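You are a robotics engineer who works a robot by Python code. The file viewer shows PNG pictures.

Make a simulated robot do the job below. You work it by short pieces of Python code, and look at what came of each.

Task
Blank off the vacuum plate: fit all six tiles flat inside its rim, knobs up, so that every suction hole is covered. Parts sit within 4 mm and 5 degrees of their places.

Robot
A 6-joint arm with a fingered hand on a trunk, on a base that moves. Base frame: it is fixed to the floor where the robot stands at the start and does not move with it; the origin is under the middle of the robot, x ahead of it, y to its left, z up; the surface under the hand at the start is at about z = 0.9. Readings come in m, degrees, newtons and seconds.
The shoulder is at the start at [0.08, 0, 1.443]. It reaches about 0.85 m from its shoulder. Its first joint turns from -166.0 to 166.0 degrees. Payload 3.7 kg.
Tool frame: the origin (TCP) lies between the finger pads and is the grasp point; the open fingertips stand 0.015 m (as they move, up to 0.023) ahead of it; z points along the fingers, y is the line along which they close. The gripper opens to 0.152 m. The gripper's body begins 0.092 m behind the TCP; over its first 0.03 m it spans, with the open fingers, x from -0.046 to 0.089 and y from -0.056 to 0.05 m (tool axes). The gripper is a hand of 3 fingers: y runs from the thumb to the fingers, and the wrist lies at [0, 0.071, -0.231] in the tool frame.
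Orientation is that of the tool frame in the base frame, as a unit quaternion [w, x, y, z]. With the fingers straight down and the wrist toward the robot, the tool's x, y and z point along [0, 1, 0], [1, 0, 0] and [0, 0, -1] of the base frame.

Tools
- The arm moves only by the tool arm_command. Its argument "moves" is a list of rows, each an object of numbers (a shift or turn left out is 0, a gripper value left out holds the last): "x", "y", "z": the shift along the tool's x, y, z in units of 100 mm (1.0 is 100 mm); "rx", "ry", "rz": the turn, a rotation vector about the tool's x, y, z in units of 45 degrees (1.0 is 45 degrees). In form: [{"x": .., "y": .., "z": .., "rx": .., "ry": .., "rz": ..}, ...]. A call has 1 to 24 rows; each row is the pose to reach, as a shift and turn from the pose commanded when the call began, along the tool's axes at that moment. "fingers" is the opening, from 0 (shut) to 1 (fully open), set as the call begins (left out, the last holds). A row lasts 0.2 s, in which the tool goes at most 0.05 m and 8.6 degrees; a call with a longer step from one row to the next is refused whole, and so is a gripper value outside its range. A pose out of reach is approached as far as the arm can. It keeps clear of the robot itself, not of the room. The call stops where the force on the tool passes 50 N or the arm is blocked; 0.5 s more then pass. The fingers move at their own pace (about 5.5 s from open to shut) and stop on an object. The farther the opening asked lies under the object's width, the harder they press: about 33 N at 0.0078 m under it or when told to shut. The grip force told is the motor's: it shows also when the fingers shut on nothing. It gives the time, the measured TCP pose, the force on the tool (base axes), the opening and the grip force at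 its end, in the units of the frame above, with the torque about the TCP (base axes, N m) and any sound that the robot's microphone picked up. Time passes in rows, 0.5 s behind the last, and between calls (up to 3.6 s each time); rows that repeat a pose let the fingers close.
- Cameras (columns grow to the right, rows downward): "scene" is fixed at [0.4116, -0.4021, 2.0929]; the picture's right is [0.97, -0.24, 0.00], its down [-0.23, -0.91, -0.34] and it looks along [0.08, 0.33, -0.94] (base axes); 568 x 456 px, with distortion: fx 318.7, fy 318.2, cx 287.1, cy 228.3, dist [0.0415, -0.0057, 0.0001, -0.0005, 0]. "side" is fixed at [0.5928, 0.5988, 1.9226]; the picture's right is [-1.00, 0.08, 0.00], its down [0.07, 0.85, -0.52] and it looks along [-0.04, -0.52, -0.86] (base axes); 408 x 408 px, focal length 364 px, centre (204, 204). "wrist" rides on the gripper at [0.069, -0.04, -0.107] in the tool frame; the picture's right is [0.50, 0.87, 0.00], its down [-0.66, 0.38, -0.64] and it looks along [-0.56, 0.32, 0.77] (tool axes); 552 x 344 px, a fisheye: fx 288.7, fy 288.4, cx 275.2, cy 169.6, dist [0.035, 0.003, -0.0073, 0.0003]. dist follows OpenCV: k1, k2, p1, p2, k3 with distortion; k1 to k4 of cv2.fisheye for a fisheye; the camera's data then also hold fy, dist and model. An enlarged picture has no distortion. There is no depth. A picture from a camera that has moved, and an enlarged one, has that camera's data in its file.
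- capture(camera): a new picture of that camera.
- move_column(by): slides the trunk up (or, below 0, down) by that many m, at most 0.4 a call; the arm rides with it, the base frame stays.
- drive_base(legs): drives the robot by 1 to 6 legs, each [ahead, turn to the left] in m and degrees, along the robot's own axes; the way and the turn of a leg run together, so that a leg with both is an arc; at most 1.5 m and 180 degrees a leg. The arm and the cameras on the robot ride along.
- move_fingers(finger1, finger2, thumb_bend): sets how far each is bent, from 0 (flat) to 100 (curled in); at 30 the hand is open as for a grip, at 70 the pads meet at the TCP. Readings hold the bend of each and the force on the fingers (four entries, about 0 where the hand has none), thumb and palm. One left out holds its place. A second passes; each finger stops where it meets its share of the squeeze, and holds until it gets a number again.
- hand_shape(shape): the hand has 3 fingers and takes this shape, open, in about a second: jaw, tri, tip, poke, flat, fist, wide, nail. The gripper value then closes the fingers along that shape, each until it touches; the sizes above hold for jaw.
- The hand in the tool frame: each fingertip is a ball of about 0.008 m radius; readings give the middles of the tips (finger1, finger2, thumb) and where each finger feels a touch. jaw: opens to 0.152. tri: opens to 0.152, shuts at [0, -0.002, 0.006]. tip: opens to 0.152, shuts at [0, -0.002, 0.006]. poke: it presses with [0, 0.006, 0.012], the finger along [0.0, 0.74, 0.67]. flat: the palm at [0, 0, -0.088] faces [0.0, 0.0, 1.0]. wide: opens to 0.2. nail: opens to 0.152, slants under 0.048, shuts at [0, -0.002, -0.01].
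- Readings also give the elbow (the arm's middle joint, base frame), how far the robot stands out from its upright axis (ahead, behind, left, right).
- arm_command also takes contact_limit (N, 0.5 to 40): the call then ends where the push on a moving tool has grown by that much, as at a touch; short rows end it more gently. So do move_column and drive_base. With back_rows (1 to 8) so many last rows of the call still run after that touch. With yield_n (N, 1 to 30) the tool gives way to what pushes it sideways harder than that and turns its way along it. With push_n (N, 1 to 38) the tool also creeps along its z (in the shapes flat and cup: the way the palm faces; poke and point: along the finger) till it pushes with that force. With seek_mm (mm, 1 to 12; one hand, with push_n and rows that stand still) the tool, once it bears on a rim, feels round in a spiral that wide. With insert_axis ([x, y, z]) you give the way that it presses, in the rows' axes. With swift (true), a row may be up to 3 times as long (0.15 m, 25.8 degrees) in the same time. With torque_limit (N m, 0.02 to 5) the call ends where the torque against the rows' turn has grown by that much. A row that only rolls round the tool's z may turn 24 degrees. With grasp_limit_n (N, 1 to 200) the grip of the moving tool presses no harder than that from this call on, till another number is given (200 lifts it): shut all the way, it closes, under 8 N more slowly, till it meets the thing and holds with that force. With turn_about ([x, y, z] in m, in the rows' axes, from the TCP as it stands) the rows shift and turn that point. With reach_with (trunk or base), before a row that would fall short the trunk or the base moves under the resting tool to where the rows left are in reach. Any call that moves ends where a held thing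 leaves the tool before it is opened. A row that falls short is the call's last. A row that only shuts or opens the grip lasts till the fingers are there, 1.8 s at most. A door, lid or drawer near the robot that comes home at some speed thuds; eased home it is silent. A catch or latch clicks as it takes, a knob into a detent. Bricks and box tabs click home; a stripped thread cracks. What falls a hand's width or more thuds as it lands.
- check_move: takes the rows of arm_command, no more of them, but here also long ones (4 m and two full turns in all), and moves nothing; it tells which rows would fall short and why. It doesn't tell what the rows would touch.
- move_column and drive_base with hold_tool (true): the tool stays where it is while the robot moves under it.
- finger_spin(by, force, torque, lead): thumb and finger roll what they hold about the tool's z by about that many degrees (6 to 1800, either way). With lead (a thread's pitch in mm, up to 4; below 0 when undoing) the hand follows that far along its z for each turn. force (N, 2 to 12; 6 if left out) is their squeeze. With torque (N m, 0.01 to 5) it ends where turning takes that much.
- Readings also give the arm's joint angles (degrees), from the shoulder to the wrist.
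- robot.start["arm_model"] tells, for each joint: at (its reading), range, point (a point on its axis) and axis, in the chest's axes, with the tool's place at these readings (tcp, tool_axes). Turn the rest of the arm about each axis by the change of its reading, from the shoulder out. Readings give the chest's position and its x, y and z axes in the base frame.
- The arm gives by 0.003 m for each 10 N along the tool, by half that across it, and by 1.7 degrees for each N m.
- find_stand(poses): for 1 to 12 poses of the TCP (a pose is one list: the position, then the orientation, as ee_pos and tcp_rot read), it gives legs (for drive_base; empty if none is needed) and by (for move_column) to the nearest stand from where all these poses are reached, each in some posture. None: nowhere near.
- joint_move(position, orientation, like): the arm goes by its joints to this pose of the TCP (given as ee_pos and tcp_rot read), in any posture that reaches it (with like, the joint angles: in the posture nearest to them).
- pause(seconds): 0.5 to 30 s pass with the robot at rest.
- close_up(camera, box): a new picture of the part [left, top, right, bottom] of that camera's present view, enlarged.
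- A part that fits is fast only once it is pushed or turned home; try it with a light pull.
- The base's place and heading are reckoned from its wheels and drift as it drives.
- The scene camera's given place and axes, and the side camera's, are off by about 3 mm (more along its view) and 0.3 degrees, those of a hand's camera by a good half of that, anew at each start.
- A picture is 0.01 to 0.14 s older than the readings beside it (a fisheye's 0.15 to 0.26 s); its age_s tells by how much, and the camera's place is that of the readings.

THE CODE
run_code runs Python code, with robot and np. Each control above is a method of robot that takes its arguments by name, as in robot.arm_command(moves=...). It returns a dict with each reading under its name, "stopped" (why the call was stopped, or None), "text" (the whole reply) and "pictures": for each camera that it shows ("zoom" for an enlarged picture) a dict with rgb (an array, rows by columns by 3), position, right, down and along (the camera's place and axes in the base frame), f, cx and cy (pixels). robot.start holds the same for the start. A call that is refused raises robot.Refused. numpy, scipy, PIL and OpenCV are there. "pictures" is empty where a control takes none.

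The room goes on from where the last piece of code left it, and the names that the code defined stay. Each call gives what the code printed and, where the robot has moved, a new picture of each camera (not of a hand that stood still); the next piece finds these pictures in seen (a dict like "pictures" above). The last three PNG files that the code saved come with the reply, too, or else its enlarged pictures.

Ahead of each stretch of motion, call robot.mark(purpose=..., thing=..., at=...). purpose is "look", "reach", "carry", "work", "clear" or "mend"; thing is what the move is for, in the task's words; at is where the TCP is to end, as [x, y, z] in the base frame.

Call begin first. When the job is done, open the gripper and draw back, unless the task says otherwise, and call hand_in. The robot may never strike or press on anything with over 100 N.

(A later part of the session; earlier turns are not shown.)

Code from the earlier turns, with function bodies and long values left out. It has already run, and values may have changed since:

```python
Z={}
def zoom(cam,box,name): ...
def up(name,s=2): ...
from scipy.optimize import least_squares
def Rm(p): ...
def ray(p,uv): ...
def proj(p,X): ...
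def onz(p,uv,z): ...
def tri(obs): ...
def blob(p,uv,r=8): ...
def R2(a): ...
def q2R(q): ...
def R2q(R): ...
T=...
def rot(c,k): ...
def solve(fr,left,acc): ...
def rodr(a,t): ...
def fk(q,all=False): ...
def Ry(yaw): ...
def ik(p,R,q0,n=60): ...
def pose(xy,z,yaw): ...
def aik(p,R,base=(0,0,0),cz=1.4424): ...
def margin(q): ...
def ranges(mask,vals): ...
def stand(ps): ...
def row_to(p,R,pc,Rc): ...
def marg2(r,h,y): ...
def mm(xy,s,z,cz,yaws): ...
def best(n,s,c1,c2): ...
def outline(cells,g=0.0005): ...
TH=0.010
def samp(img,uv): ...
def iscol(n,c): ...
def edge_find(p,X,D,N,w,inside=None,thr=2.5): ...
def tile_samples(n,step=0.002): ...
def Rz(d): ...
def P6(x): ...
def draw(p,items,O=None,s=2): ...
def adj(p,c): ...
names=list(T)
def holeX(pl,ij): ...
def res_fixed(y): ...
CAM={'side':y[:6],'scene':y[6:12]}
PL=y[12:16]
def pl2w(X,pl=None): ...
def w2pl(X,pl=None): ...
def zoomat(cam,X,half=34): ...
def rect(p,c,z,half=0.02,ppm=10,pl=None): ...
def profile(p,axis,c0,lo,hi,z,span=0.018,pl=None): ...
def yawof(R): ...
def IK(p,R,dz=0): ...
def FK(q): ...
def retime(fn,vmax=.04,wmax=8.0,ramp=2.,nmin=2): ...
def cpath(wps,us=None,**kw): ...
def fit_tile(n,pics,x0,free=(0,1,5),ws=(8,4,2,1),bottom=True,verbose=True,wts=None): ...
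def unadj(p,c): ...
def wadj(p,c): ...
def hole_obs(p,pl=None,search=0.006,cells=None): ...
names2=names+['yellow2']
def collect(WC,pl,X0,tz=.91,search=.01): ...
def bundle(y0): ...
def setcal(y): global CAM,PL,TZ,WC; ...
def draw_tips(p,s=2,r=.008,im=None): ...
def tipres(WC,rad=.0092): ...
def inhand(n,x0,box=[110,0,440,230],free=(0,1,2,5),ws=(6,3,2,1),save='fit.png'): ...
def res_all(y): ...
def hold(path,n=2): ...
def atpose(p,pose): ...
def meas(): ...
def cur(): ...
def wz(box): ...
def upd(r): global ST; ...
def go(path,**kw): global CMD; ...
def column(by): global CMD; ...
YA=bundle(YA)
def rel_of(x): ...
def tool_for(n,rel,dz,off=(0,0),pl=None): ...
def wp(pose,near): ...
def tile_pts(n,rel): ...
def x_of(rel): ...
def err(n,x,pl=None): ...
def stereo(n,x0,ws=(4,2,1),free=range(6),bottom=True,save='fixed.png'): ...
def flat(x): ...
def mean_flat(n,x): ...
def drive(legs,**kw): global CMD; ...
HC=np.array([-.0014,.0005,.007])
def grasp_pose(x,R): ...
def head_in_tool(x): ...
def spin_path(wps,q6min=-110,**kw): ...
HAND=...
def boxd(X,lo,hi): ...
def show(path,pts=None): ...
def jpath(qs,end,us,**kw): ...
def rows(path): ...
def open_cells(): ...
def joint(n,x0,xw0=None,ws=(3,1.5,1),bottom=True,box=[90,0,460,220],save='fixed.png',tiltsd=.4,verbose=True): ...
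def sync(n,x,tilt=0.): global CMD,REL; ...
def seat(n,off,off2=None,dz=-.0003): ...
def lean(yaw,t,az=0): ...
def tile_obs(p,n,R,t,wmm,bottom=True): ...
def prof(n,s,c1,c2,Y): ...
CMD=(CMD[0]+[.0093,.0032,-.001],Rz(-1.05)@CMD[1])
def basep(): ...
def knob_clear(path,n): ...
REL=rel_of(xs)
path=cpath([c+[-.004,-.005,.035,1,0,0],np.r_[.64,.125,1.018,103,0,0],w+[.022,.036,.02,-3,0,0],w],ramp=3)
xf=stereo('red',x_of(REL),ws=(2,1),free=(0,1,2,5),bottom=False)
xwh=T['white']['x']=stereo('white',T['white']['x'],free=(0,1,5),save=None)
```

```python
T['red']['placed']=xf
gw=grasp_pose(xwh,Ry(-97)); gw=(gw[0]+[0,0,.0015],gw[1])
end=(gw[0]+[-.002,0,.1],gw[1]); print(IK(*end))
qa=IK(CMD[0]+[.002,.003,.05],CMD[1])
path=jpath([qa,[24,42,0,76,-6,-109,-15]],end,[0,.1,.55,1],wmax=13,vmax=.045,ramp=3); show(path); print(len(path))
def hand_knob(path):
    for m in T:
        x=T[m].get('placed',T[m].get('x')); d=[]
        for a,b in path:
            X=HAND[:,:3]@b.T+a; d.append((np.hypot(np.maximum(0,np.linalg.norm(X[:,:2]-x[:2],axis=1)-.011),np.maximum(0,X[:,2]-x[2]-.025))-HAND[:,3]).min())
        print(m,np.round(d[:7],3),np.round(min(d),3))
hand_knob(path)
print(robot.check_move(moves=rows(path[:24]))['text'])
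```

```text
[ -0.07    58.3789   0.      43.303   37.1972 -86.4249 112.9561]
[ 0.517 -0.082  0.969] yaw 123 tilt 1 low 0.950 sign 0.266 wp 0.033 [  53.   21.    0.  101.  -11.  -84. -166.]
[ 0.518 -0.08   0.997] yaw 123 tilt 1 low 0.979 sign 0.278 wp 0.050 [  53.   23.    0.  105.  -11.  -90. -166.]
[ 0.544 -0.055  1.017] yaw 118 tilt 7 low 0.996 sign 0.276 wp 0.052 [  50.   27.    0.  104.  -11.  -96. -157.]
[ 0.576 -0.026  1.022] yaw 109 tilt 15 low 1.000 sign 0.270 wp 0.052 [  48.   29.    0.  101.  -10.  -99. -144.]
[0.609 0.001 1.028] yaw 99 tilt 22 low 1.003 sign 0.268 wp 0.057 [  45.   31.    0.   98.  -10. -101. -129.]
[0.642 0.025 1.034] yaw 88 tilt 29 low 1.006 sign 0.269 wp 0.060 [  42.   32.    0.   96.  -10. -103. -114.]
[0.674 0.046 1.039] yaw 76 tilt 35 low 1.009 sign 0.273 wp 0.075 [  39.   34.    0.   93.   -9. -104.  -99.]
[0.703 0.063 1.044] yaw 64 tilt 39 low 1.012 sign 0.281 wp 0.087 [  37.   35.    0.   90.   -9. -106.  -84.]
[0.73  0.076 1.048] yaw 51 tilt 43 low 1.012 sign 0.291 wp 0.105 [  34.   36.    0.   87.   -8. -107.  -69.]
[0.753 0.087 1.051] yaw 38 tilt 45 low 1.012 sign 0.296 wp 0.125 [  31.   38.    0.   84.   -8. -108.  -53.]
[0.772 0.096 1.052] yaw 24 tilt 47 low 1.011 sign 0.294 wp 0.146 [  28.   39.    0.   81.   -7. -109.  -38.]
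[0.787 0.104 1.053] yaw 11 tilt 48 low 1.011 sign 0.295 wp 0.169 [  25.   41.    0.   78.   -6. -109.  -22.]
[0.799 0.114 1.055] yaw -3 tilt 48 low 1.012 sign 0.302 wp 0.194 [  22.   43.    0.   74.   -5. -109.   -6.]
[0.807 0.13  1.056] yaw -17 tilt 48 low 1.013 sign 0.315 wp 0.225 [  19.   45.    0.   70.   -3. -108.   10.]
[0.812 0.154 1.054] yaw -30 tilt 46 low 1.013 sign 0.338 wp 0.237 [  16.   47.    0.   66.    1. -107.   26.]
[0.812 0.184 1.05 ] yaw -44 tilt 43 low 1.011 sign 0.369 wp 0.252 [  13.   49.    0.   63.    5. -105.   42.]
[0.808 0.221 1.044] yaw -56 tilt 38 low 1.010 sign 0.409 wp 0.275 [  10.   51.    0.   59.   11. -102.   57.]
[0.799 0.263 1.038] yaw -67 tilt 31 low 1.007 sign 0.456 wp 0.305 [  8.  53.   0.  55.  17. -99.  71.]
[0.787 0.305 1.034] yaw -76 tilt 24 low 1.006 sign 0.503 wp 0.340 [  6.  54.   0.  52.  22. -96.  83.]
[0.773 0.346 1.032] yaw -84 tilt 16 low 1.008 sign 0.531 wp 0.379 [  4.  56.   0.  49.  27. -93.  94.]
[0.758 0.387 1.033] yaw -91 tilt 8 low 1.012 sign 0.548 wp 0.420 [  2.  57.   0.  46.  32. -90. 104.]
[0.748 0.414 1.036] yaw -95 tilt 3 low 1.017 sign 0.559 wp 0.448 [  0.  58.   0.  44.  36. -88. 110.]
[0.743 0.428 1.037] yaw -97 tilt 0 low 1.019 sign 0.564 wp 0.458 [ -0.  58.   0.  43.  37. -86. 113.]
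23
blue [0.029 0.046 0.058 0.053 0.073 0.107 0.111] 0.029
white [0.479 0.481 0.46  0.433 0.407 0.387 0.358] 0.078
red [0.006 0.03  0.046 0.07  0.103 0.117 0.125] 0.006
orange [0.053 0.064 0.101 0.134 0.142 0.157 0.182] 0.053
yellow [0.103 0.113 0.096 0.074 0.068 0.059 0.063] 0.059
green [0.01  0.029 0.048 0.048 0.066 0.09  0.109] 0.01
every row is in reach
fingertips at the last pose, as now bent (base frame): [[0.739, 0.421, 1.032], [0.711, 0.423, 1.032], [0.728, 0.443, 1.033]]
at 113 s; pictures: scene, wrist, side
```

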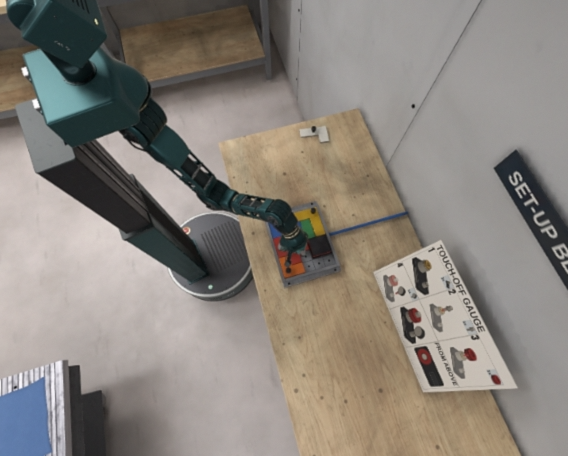

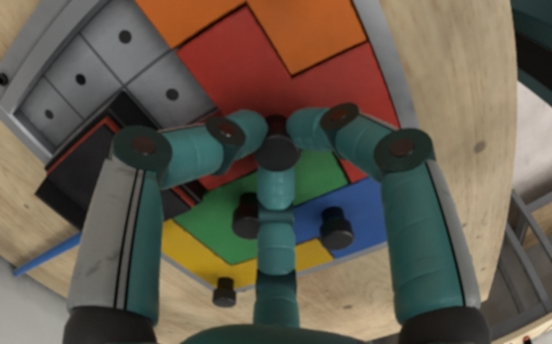

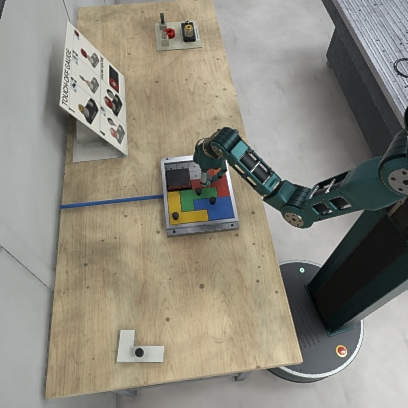

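```python
robot.mark(purpose='clear',thing='red tile',at=[.518,-.08,1.0])
go([cur()],fingers=0.22)
robot.mark(purpose='reach',thing='white tile',at=[float(a) for a in gw[0]])
r=go(path,swift=True,fingers=0.28)
if r['stopped'] is None and np.linalg.norm(meas()[0]-CMD[0])<.025:
    column(-0.07); upd(robot.pause(seconds=0.6))
    xs=stereo('white',xwh,free=(0,1,5))
    xw,pw=inhand('white',xwh,box=[110,0,440,190],free=(0,1,2,5))
```

```text
t 114.5 stopped None p [ 0.5073 -0.0825  0.9544] yaw 123.86 F [0.45, -0.4, 1.98] M [0.0, 0.01, 0.02] open 0.0357 grip 0.1 q [52.9, 20.3, 0.0, 98.4, -10.8, -81.8, -164.8] chest [0.0844, 0.2009, 1.3983]
   meas-cmd mm [-10.   -1.3   0.4] [0.38 0.47 0.62]
t 119.6 stopped None p [0.727  0.4284 1.0384] yaw -96.07 F [-0.2, -0.2, -0.4] M [0.03, 0.01, 0.03] open 0.0443 grip 0.1 q [0.2, 59.1, 0.0, 41.6, 37.5, -86.0, 112.4] chest [0.0845, 0.2012, 1.3983]
   meas-cmd mm [-15.7   0.7   1.1] [0.14 0.34 0.93]
t 121.0 stopped None p [0.7264 0.4283 0.9684] yaw -95.96 F [-0.1, 0.7, 0.7] M [0.0, 0.04, -0.01] open 0.0443 grip 0.0 q [0.3, 59.2, 0.0, 41.6, 37.5, -86.1, 112.3] chest [0.0837, 0.2005, 1.3296]
   meas-cmd mm [-16.3   0.6   1.1] [0.25 0.33 1.04]
t 121.6 stopped None p [0.7265 0.4285 0.968 ] yaw -95.96 F [-0.26, 0.02, 0.02] M [0.0, 0.03, 0.0] open 0.0443 grip 0.1 q [0.2, 59.1, 0.0, 41.5, 37.5, -86.0, 112.2] chest [0.0837, 0.2005, 1.3297]
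   meas-cmd mm [-16.2   0.8   0.7] [0.14 0.34 1.04]
white [ 0.7442  0.4271  0.9098  0.      0.     -5.3545] n [64, 125] med mm 0.255
   white bottom off mm [179.02 536.2  -18.97] range [ 47.39 450.39 -18.97] [288.55 622.9  -18.97] yaw err 172.11 tilt [0. 0.]
white [ 0.7393  0.4287  0.9068  0.      0.     -5.4214] n [146] med mm 0.083
head centre in tool mm [-3.4 -0.6 41.5] tips centre [-0.   0.   6.3] tile axis in tool [0. 0.]
at 122 s; pictures: scene, wrist, side, fixed.png, fit.png
```

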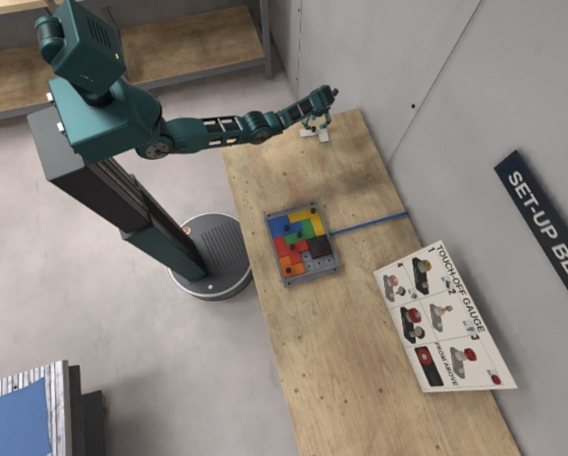

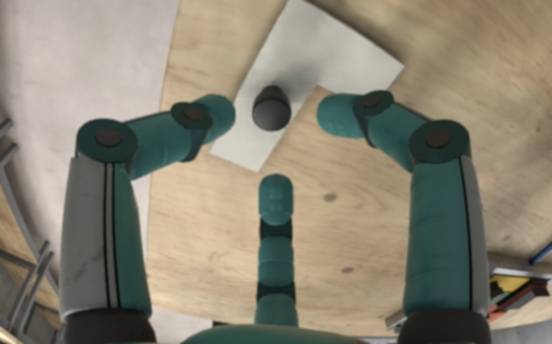

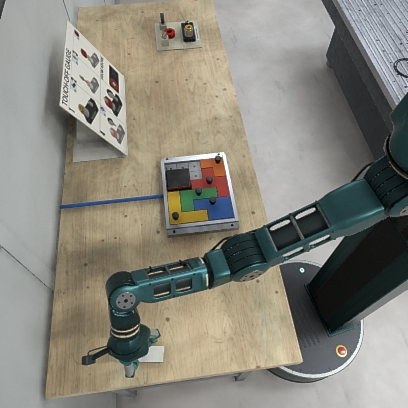

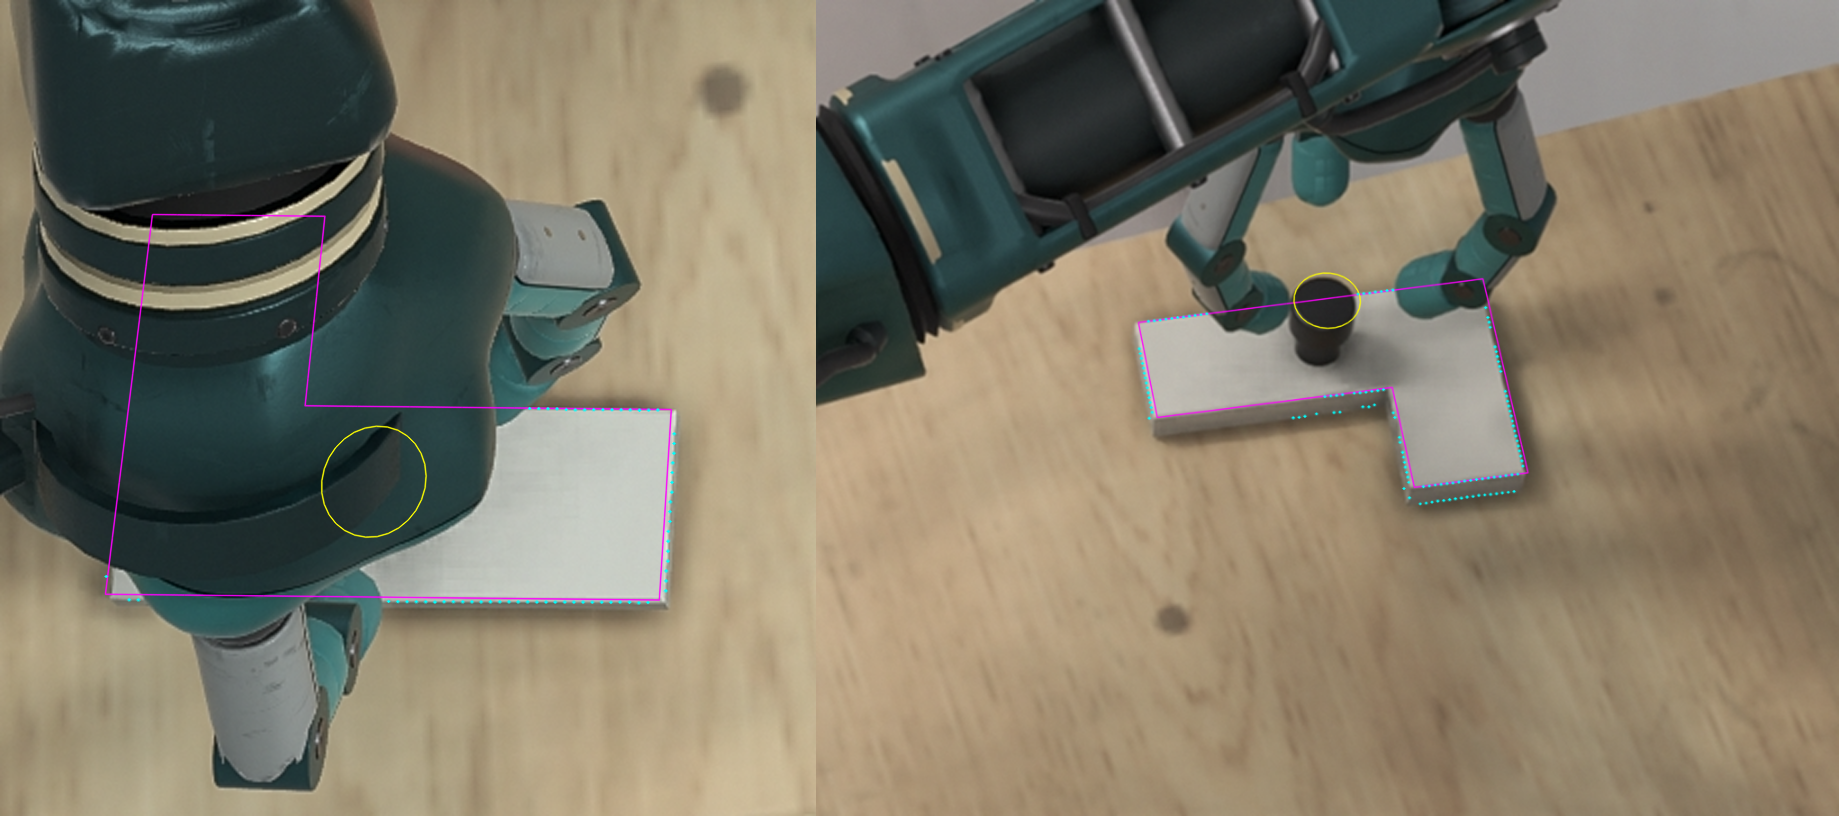

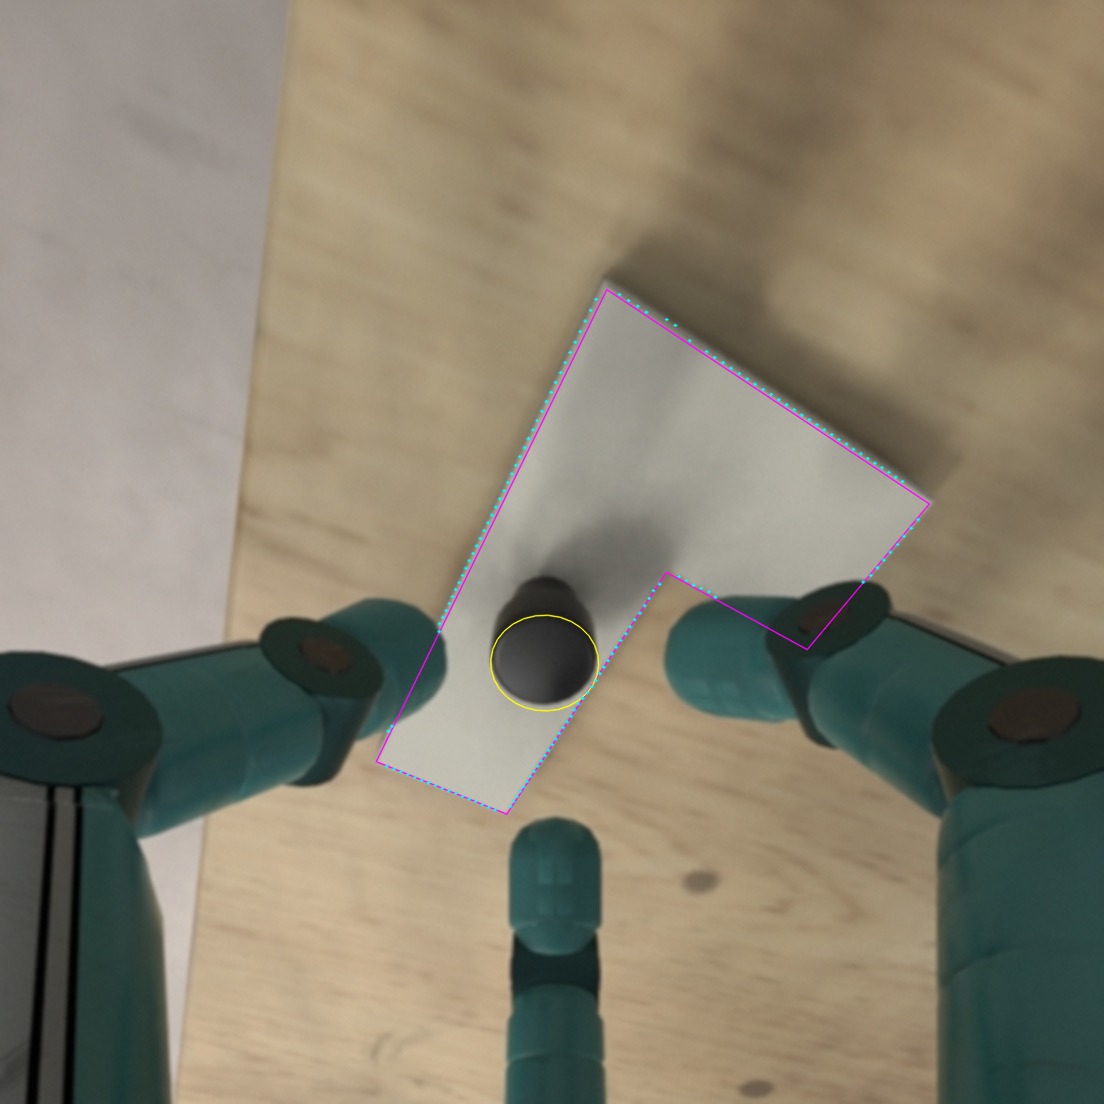

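```python
x1,_=fit_tile('white',[pw],np.r_[xw[:2],.909,xw[3:]],free=(0,1,5),ws=(2,1),bottom=False)
CMD=(CMD[0]+xwh[:3]-x1[:3],CMD[1])
g=wp(grasp_pose(xwh,Ry(-97)),-97)+[0,0,.001,0,0,0]
go(hold(cpath([g],vmax=.014),3))
xw,pw=inhand('white',xwh,box=[90,0,460,220],free=(0,1,2,5))
x1,_=fit_tile('white',[pw],xw,free=(0,1,2,5),ws=(2,1),bottom=False)
e=head_in_tool(x1)-HC-[0,0,.001]; print(e)
if np.abs(e[:2]).max()<.0027 and abs(e[2])<.0016:
    go([cur()]*2,fingers=0.0)
    xw,pw=inhand('white',xw,box=[90,0,460,220],free=(0,1,2,5))
    xs=stereo('white',np.r_[xw[:2],TZ,xw[3:]],free=(0,1,2,5),bottom=False,ws=(2,1))
```

```text
white [ 0.7401  0.4297  0.909   0.      0.     -5.2658] n [150] med mm 0.088
t 123.1 stopped None p [0.7267 0.4305 0.9359] yaw -95.96 F [-0.15, -0.15, 0.01] M [-0.01, 0.0, 0.01] open 0.0443 grip 0.0 q [0.0, 59.2, 0.0, 34.5, 38.0, -80.3, 108.1] chest [0.0838, 0.2005, 1.3297]
   meas-cmd mm [-18.    2.8  -0.9] [0.25 0.33 1.04]
white [ 0.7418  0.4256  0.908   0.      0.     -5.2556] n [123] med mm 0.043
head centre in tool mm [-2.6  2.4  9.8] tips centre [-0.   0.   6.3] tile axis in tool [0. 0.]
white [ 0.7426  0.427   0.9088  0.      0.     -5.2052] n [120] med mm 0.042
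[-0.0005  0.0005  0.0011]
t 125.0 stopped None p [0.7265 0.4304 0.9355] yaw -95.96 F [-0.07, -0.21, 0.15] M [0.01, 0.0, 0.0] open 0.0193 grip 33.0 q [0.0, 59.2, 0.0, 34.5, 38.0, -80.3, 108.1] chest [0.0838, 0.2005, 1.3296]
   meas-cmd mm [-18.2   2.7  -1.3] [0.14 0.34 1.04]
   > touch: [[0.0093, 0.0062, 0.0048], [-0.0087, 0.0055, 0.0044], [0.0008, -0.0098, 0.0048]]
white [ 0.7433  0.426   0.9105  0.      0.     -5.8885] n [90] med mm 0.079
head centre in tool mm [-1.1  1.9  7.4] tips centre [0.2 0.  5. ] tile axis in tool [0. 0.]
white [ 0.7436  0.4277  0.9096  0.      0.     -6.0484] n [52, 125] med mm 0.115
   white bottom off mm [178.21 536.76 -19.2 ] range [ 46.69 450.4  -19.2 ] [288.11 624.2  -19.2 ] yaw err 171.42 tilt [0. 0.]
at 125 s; pictures: scene, wrist, side, fit.png, fixed.png
```

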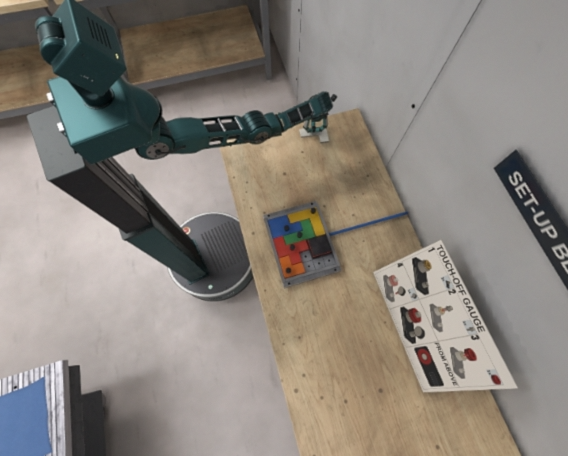

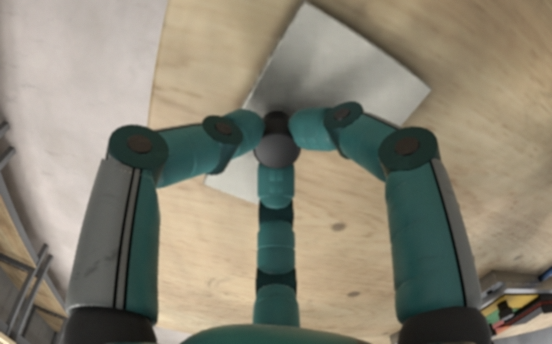

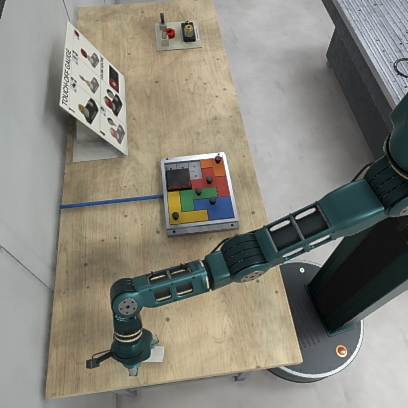

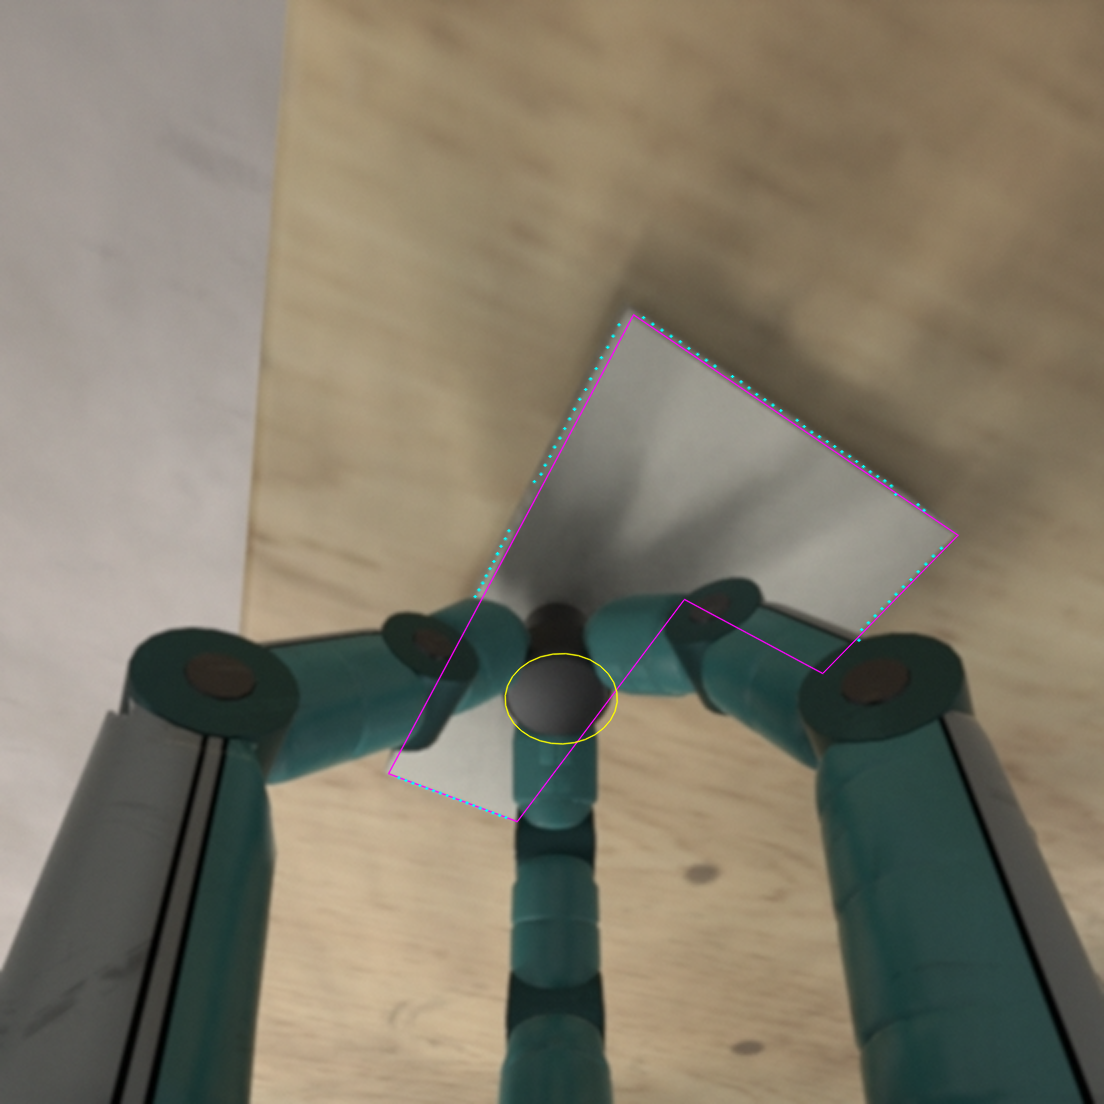

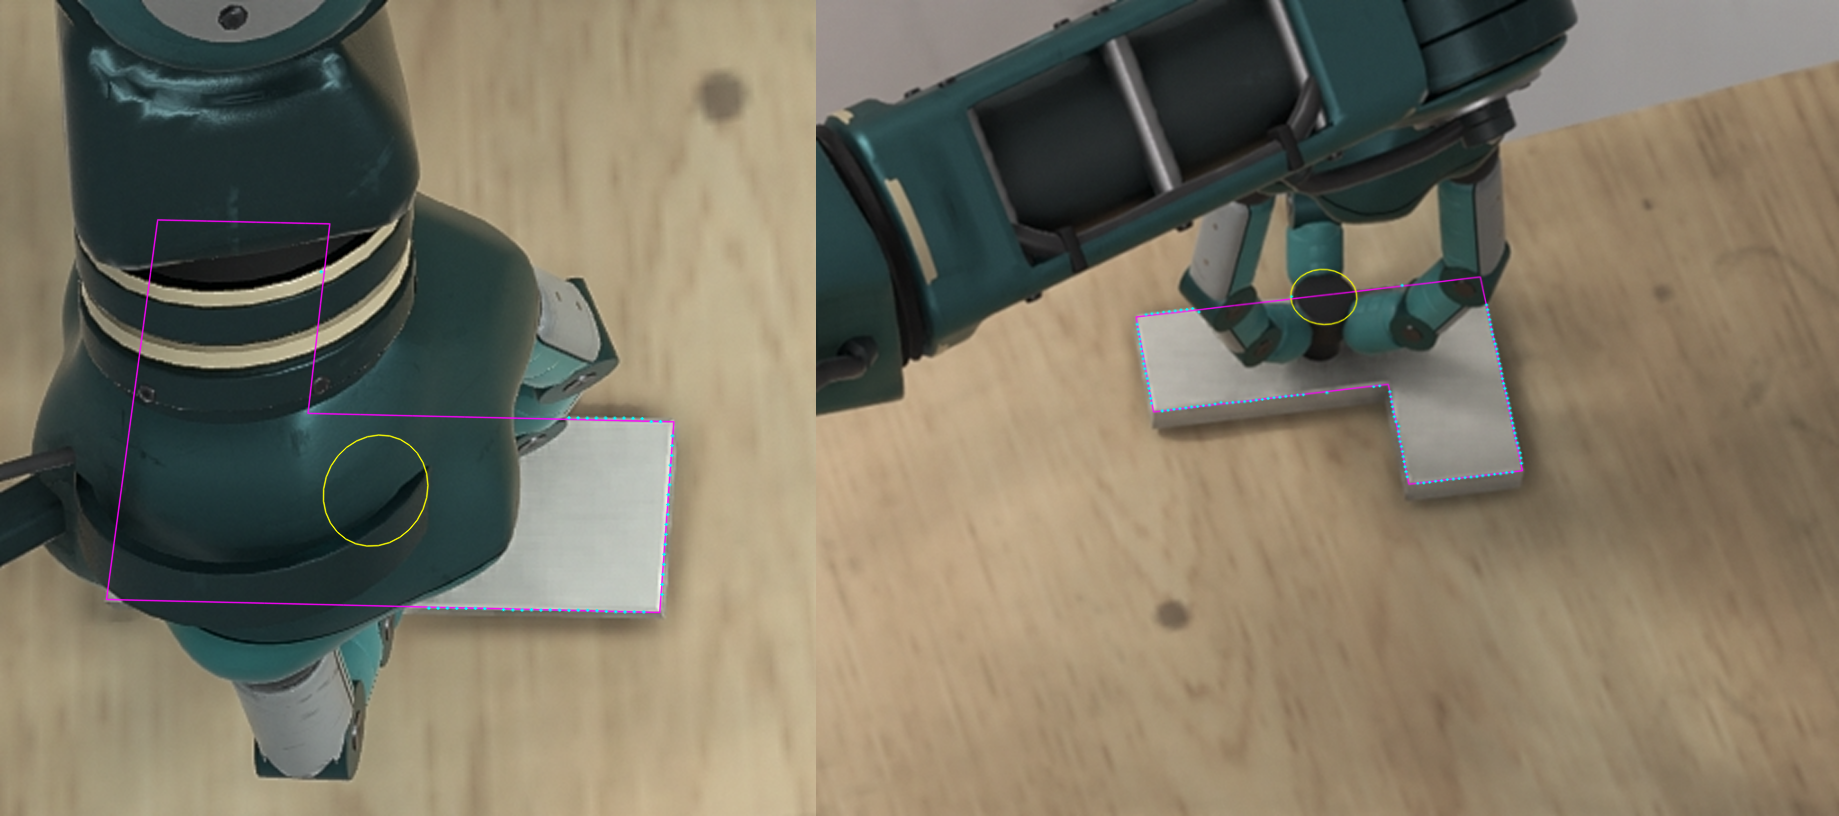

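```python
for n in ['orange','red']:
    y=flat(T[n]['placed']); y[2]=PL[2]+.0107
    T[n]['placed']=stereo(n,y,ws=(1.5,1),free=(0,1,5),bottom=False,save=None)
REL=rel_of(xs)
end=tool_for('white',REL,.05,off=(-3,-4))
qa=IK(CMD[0]+[-.001,-.004,.042],CMD[1]); qb=IK(end[0]+[.075,.075,.025],lean(70,8,-35)); print(qa,qb,IK(*end))
path=jpath([qa,[19,62,0,42,0,-110,0],qb],end,[0,.1,.5,.87,1],wmax=11.5,vmax=.055,ramp=3); show(path,tile_pts('white',REL)); print(len(path)); knob_clear(path,'white')
print(robot.check_move(moves=rows(path[:24]))['text'])
```

```text
orange [ 0.4813 -0.161   0.9295  0.      0.      2.1924] n [112, 144] med mm 0.207
   orange bottom off mm [-0.59  0.39  0.7 ] range [-0.82  0.16  0.7 ] [-0.36  0.63  0.7 ] yaw err -0.34 tilt [0. 0.]
red [ 0.5165 -0.0791  0.9295  0.      0.      2.5014] n [204, 189] med mm 0.319
   red bottom off mm [-1.94  0.77  0.7 ] range [-1.97  0.74  0.7 ] [-1.91  0.8   0.7 ] yaw err -0.03 tilt [0. 0.]
[  0.2875  58.8682   0.      44.4594  37.2393 -87.9465 113.6743] [  37.7585   54.5856    0.       64.4572  -42.5734 -102.7888 -107.7815] [  50.0917   49.4082    0.       71.0489  -30.2228  -92.4608 -137.5521]
[0.745 0.429 0.955] yaw -98 tilt 0 low 0.917 sign 0.551 wp 0.414 [ -0.  59.   0.  39.  38. -83. 111.]
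[0.74  0.417 0.978] yaw -96 tilt 1 low 0.940 sign 0.549 wp 0.421 [  1.  59.   0.  44.  37. -90. 113.]
[0.75  0.376 0.976] yaw -87 tilt 7 low 0.934 sign 0.529 wp 0.387 [  3.  59.   0.  44.  33. -95. 102.]
[0.766 0.339 0.977] yaw -77 tilt 13 low 0.930 sign 0.509 wp 0.356 [  5.  60.   0.  44.  29. -99.  89.]
[0.783 0.306 0.98 ] yaw -67 tilt 19 low 0.930 sign 0.485 wp 0.321 [   7.   60.    0.   43.   25. -101.   76.]
[0.798 0.275 0.984] yaw -57 tilt 24 low 0.933 sign 0.452 wp 0.294 [   9.   61.    0.   43.   21. -104.   63.]
[0.81  0.247 0.989] yaw -46 tilt 28 low 0.939 sign 0.416 wp 0.274 [  11.   61.    0.   43.   16. -106.   50.]
[0.819 0.221 0.994] yaw -35 tilt 31 low 0.945 sign 0.386 wp 0.261 [  13.   61.    0.   42.   12. -108.   36.]
[0.824 0.196 0.997] yaw -23 tilt 33 low 0.951 sign 0.361 wp 0.246 [  15.   62.    0.   42.    7. -109.   22.]
[0.824 0.172 0.999] yaw -12 tilt 34 low 0.956 sign 0.338 wp 0.232 [  18.   62.    0.   42.    3. -110.    7.]
[0.822 0.146 0.999] yaw 0 tilt 34 low 0.955 sign 0.317 wp 0.214 [  20.   62.    0.   42.   -3. -110.   -7.]
[0.817 0.118 1.002] yaw 12 tilt 33 low 0.954 sign 0.287 wp 0.179 [  22.   62.    0.   44.   -9. -110.  -21.]
[0.807 0.088 1.007] yaw 23 tilt 32 low 0.954 sign 0.257 wp 0.145 [  24.   61.    0.   46.  -16. -109.  -35.]
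[0.793 0.055 1.012] yaw 34 tilt 29 low 0.956 sign 0.227 wp 0.114 [  26.   60.    0.   49.  -23. -108.  -49.]
[0.773 0.02  1.019] yaw 44 tilt 25 low 0.961 sign 0.197 wp 0.091 [  29.   59.    0.   53.  -30. -107.  -63.]
[ 0.745 -0.016  1.025] yaw 53 tilt 20 low 0.970 sign 0.171 wp 0.073 [  31.   58.    0.   57.  -36. -106.  -78.]
[ 0.71  -0.053  1.03 ] yaw 62 tilt 14 low 0.980 sign 0.153 wp 0.022 [  34.   56.    0.   61.  -41. -105.  -93.]
[ 0.67  -0.088  1.031] yaw 71 tilt 8 low 0.984 sign 0.150 wp 0.030 [  38.   54.    0.   65.  -43. -103. -109.]
[ 0.632 -0.124  1.021] yaw 81 tilt 3 low 0.980 sign 0.152 wp 0.022 [  44.   52.    0.   68.  -39.  -98. -124.]
[ 0.609 -0.148  1.011] yaw 88 tilt 1 low 0.973 sign 0.155 wp 0.012 [  48.   50.    0.   70.  -33.  -94. -133.]
[ 0.598 -0.16   1.006] yaw 92 tilt 0 low 0.969 sign 0.158 wp 0.012 [  50.   49.    0.   71.  -30.  -92. -138.]
21
blue min knob clearance 0.084 row 18 [0.144 0.115 0.084 0.087 0.097]
red min knob clearance 0.026 row 20 [0.138 0.092 0.059 0.032 0.026]
orange min knob clearance 0.05 row 20 [0.202 0.142 0.088 0.062 0.05 ]
yellow min knob clearance 0.06 row 17 [0.061 0.06  0.103 0.132 0.148]
green min knob clearance 0.035 row 18 [0.096 0.067 0.035 0.044 0.056]
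every row is in reach
fingertips at the last pose, as now bent (base frame): [[0.573, -0.152, 0.999], [0.6, -0.151, 0.999], [0.588, -0.175, 0.999]]
at 125 s; pictures: scene, wrist, side, 373_zoom.png, 374_zoom.png, 375_zoom.png
```

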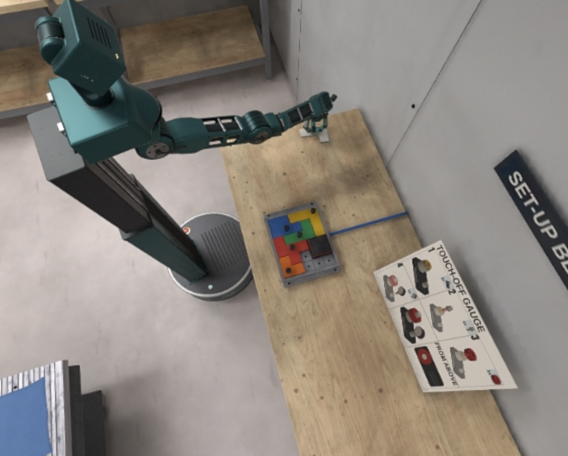

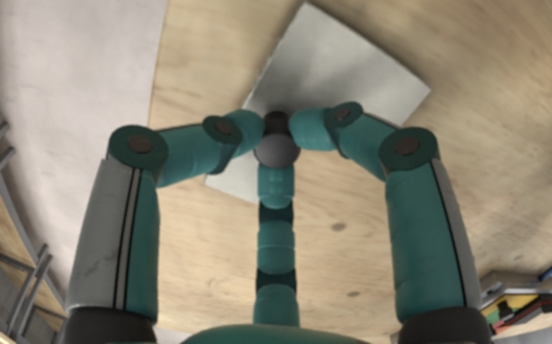

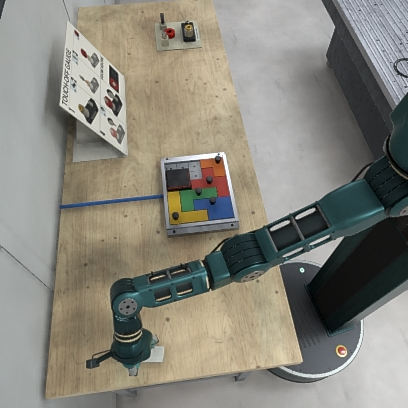

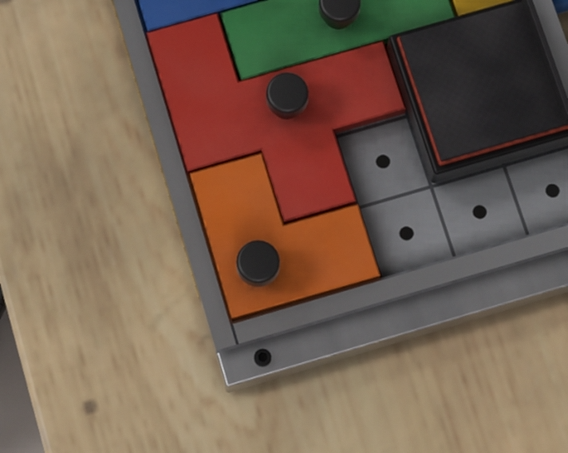

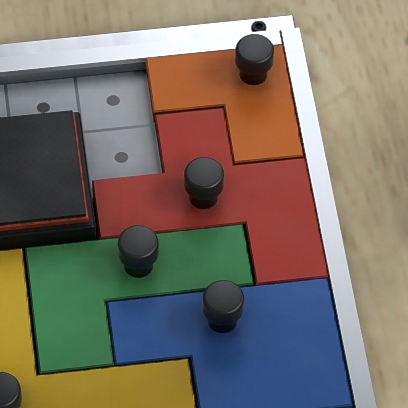

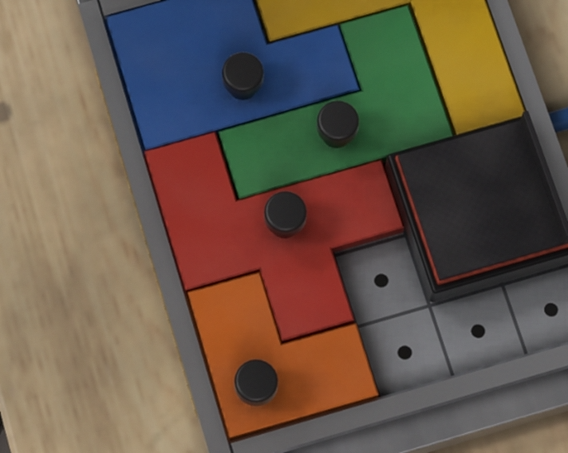

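```python
def knob_fit(pics,top,r=.011,fit_r=False):
    top=np.array(top,float)
    for w in (2.5,1.2,.8):
        O=[]
        for p in pics:
            v=top-p['position']; a0=np.arctan2(v[1],v[0]); a=a0+np.radians(np.linspace(-88,88,45)); N=np.c_[np.cos(a),np.sin(a),0*a]; D=np.c_[-np.sin(a),np.cos(a),0*a]; dz=0*a
            for sg in (-1,1):
                b=a0+sg*np.pi/2; N=np.vstack([N,[[np.cos(b),np.sin(b),0]]*6]); D=np.vstack([D,[[np.cos(a0),np.sin(a0),0]]*6]); dz=np.r_[dz,-np.linspace(.002,.009,6)]
            X=top+N*r+dz[:,None]*[0,0,1]
            f,nn,ok=edge_find(p,X,D,N,max(2,w*p['f']/np.linalg.norm(v)*1e-3),lambda a,b:(np.ptp(a,axis=-1)<25)&(b.max(-1)>a.max(-1)+25))
            O.append((N[ok],dz[ok],f[ok],nn[ok]))
        s=least_squares(lambda y:np.concatenate([((proj(p,top+y[:3]*1e-3+o[0]*(r+y[3]*1e-3*fit_r)+o[1][:,None]*[0,0,1])-o[2])*o[3]).sum(1) for p,o in zip(pics,O)]+[y*.01]),np.zeros(4),loss='cauchy',f_scale=.5)
        top+=s.x[:3]*1e-3; r+=s.x[3]*1e-3*fit_r
    return top,r,[len(o[0]) for o in O],np.median(np.abs(s.fun))
XT0=dict(zip(names2,YA[19:40].reshape(-1,3)))
for n in names:
    x0=np.r_[XT0[n][:2],TZ]
    t,r_,cnt,md=knob_fit([adj(Z[c+'_'+n],CAM[c]) for c in CAM],x0+[0,0,.0245],fit_r=True); print('on bench',n,((t-x0)*1e3).round(2),round(r_*1e3,2),cnt,md.round(2))
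def knobs(ns):
    for n in ns:
        nom=np.r_[np.array(T[n]['cell'])*.04,TH]; X=pl2w(nom+[0,0,.0245])
        t,r_,cnt,md=knob_fit([zoomat('side',X),zoomat('scene',X,28)],X,fit_r=True); print('in plate',n,((w2pl(t)-nom)*1e3).round(2),round(r_*1e3,2),cnt,md.round(2))
knobs([n for n in T if 'placed' in T[n]])
```

```text
on bench blue [ 0.52 -0.31 23.78] 10.44 [57, 57] 0.15
on bench white [ 0.19  0.74 22.48] 10.79 [57, 57] 0.07
on bench red [ 0.13 -0.12 23.23] 10.64 [57, 57] 0.07
on bench orange [ 0.05  0.01 23.58] 10.54 [57, 57] 0.07
on bench yellow [-0.15  0.05 23.54] 10.73 [57, 57] 0.07
on bench green [ 0.14 -0.04 23.3 ] 10.76 [53, 54] 0.08
in plate blue [-0.03  0.22 24.8 ] 10.7 [51, 57] 0.17
in plate red [-0.83  0.76 24.72] 10.71 [57, 57] 0.08
in plate orange [-0.42  0.61 24.68] 10.75 [57, 57] 0.08
in plate yellow [ 0.46  0.52 24.58] 10.69 [57, 57] 0.09
in plate green [-0.24  0.31 24.74] 10.72 [53, 49] 0.09
at 125 s; pictures: 385_zoom.png, 386_zoom.png, 387_zoom.png
```

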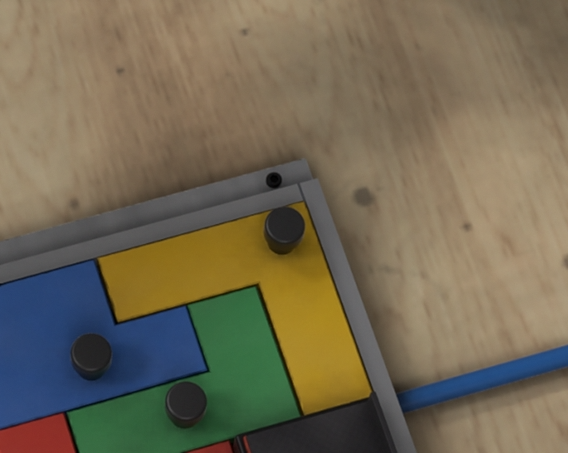

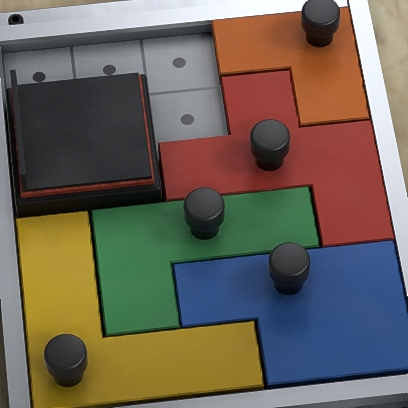

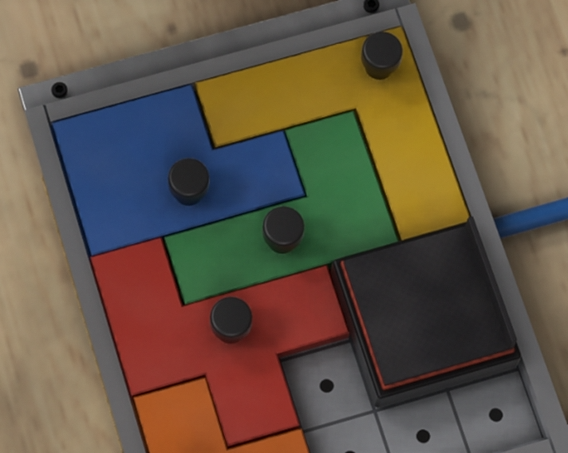

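```python
end=tool_for('white',REL,.052,off=(-3,-4))
qa=IK(CMD[0]+[-.001,-.004,.05],CMD[1]); qb=IK(end[0]+[.075,.065,.038],lean(70,8,-35))
path=jpath([qa,[19,63,0,43,0,-110,0],qb],end,[0,.1,.5,.87,1],wmax=11,vmax=.048,ramp=3); show(path,tile_pts('white',REL)); print(len(path)); knob_clear(path,'white')
print(robot.check_move(moves=rows(path[:24]))['text'])
```

```text
[0.745 0.429 0.952] yaw -98 tilt 0 low 0.914 sign 0.550 wp 0.413 [ -0.  59.   0.  38.  38. -82. 111.]
[0.747 0.427 0.983] yaw -98 tilt 1 low 0.945 sign 0.553 wp 0.426 [  0.  59.   0.  45.  37. -87. 114.]
[0.745 0.39  0.984] yaw -90 tilt 5 low 0.944 sign 0.538 wp 0.397 [  2.  60.   0.  45.  34. -95. 107.]
[0.76  0.355 0.986] yaw -82 tilt 11 low 0.940 sign 0.520 wp 0.374 [  4.  60.   0.  45.  31. -98.  95.]
[0.777 0.323 0.989] yaw -73 tilt 17 low 0.940 sign 0.499 wp 0.340 [   6.   61.    0.   45.   27. -101.   84.]
[0.793 0.293 0.994] yaw -64 tilt 22 low 0.943 sign 0.475 wp 0.311 [   8.   61.    0.   44.   23. -103.   71.]
[0.808 0.265 0.999] yaw -54 tilt 27 low 0.947 sign 0.439 wp 0.289 [   9.   62.    0.   44.   19. -105.   59.]
[0.819 0.24  1.005] yaw -44 tilt 30 low 0.954 sign 0.407 wp 0.276 [  11.   62.    0.   44.   15. -107.   46.]
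[0.828 0.216 1.01 ] yaw -33 tilt 33 low 0.961 sign 0.380 wp 0.265 [  14.   62.    0.   43.   11. -108.   33.]
[0.832 0.193 1.014] yaw -22 tilt 35 low 0.968 sign 0.357 wp 0.251 [  16.   63.    0.   43.    7. -109.   20.]
[0.833 0.17  1.016] yaw -11 tilt 36 low 0.973 sign 0.336 wp 0.239 [  18.   63.    0.   43.    2. -110.    6.]
[0.831 0.145 1.017] yaw -0 tilt 36 low 0.973 sign 0.315 wp 0.222 [  20.   63.    0.   43.   -3. -110.   -7.]
[0.825 0.119 1.019] yaw 11 tilt 35 low 0.970 sign 0.287 wp 0.188 [  22.   63.    0.   44.   -8. -110.  -20.]
[0.816 0.09  1.022] yaw 22 tilt 34 low 0.970 sign 0.258 wp 0.157 [  24.   62.    0.   46.  -15. -109.  -33.]
[0.803 0.059 1.027] yaw 32 tilt 31 low 0.971 sign 0.229 wp 0.128 [  26.   62.    0.   48.  -21. -109.  -47.]
[0.784 0.026 1.032] yaw 41 tilt 27 low 0.974 sign 0.201 wp 0.106 [  29.   61.    0.   51.  -28. -108.  -60.]
[ 0.76  -0.009  1.037] yaw 50 tilt 22 low 0.980 sign 0.174 wp 0.093 [  31.   60.    0.   54.  -34. -107.  -73.]
[ 0.73  -0.044  1.042] yaw 58 tilt 17 low 0.989 sign 0.155 wp 0.048 [  33.   59.    0.   58.  -39. -106.  -87.]
[ 0.697 -0.076  1.046] yaw 65 tilt 12 low 0.998 sign 0.147 wp 0.036 [  36.   58.    0.   61.  -42. -104. -100.]
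[ 0.661 -0.105  1.044] yaw 73 tilt 6 low 0.999 sign 0.150 wp 0.042 [  40.   56.    0.   64.  -42. -102. -113.]
[ 0.628 -0.133  1.03 ] yaw 82 tilt 3 low 0.989 sign 0.154 wp 0.031 [  45.   53.    0.   68.  -38.  -98. -126.]
[ 0.608 -0.152  1.015] yaw 88 tilt 1 low 0.977 sign 0.156 wp 0.017 [  48.   51.    0.   70.  -33.  -95. -134.]
[ 0.598 -0.16   1.008] yaw 92 tilt 0 low 0.971 sign 0.158 wp 0.013 [  50.   50.    0.   71.  -30.  -93. -138.]
23
blue min knob clearance 0.09 row 20 [0.143 0.114 0.09  0.091 0.097]
red min knob clearance 0.027 row 22 [0.124 0.094 0.061 0.034 0.027]
orange min knob clearance 0.05 row 22 [0.179 0.131 0.086 0.062 0.05 ]
yellow min knob clearance 0.068 row 18 [0.068 0.083 0.115 0.136 0.149]
green min knob clearance 0.044 row 20 [0.094 0.071 0.044 0.049 0.057]
every row is in reach
fingertips at the last pose, as now bent (base frame): [[0.573, -0.152, 1.001], [0.6, -0.151, 1.001], [0.588, -0.175, 1.001]]
at 125 s; pictures: scene, wrist, side
```

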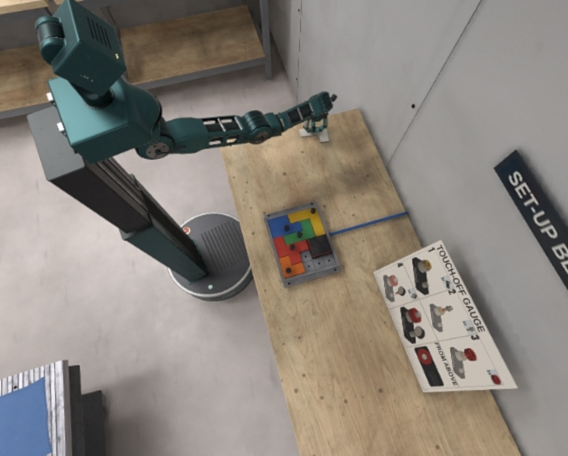

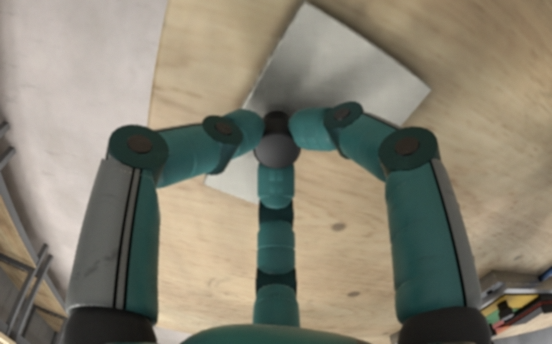

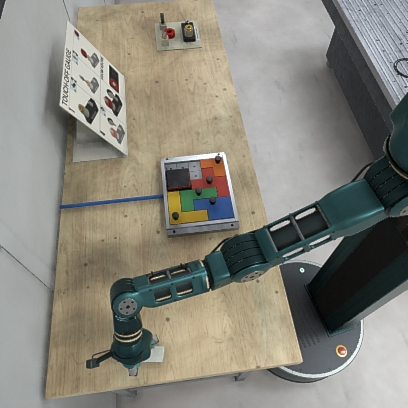

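```python
robot.mark(purpose='carry',thing='white tile',at=[float(a) for a in tool_for('white',REL,0)[0]])
r=go(path,swift=True); upd(robot.pause(seconds=0.7))
print(x_of(REL))
xf=stereo('white',x_of(REL),ws=(4,2,1),bottom=False)
xw,pw=inhand('white',x_of(REL),box=[90,0,460,220],free=(0,1,2,5),ws=(2,1))
```

```text
t 130.2 stopped None p [ 0.5872 -0.1591  1.006 ] yaw 92.18 F [-1.2, 0.7, -1.4] M [0.0, -0.04, -0.01] open 0.0194 grip 33.5 q [50.1, 49.3, 0.0, 71.3, -30.5, -92.9, -137.7] chest [0.0841, 0.2003, 1.3296]
   meas-cmd mm [-10.9   1.3  -2. ] [0.11 0.46 0.6 ]
   > touch: [[0.0092, 0.0053, 0.0046], [-0.009, 0.0054, 0.0052], [0.0003, -0.0096, 0.0049]]
t 130.9 stopped None p [ 0.5873 -0.1589  1.0061] yaw 92.06 F [0.33, 0.24, -0.9] M [-0.02, -0.02, 0.02] open 0.0194 grip 32.7 q [50.1, 49.3, 0.0, 71.3, -30.6, -93.0, -137.6] chest [0.0839, 0.2002, 1.3296]
   meas-cmd mm [-10.8   1.5  -1.9] [0.11 0.46 0.48]
   > touch: [[0.0085, 0.006, 0.005], [-0.0087, 0.0049, 0.0051], [-0.0008, -0.0097, 0.0044]]
[   0.5991   -0.1603    0.9808    0.        0.     -177.4683]
white [   0.5954   -0.1603    0.9786   -1.0365    0.1027 -177.6978] n [111, 62] med mm 0.131
   white bottom off mm [-6.59 -4.   49.48] range [-6.74 -4.27 48.8 ] [-6.43 -3.79 50.31] yaw err -0.23 tilt [-1.04  0.1 ]
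white [   0.5989   -0.1603    0.9824    0.        0.     -177.291 ] n [100] med mm 0.043
head centre in tool mm [-0.8  0.1  6.7] tips centre [0.4 0.1 4.8] tile axis in tool [0. 0.]
at 131 s; pictures: scene, wrist, side, fixed.png, fit.png
```

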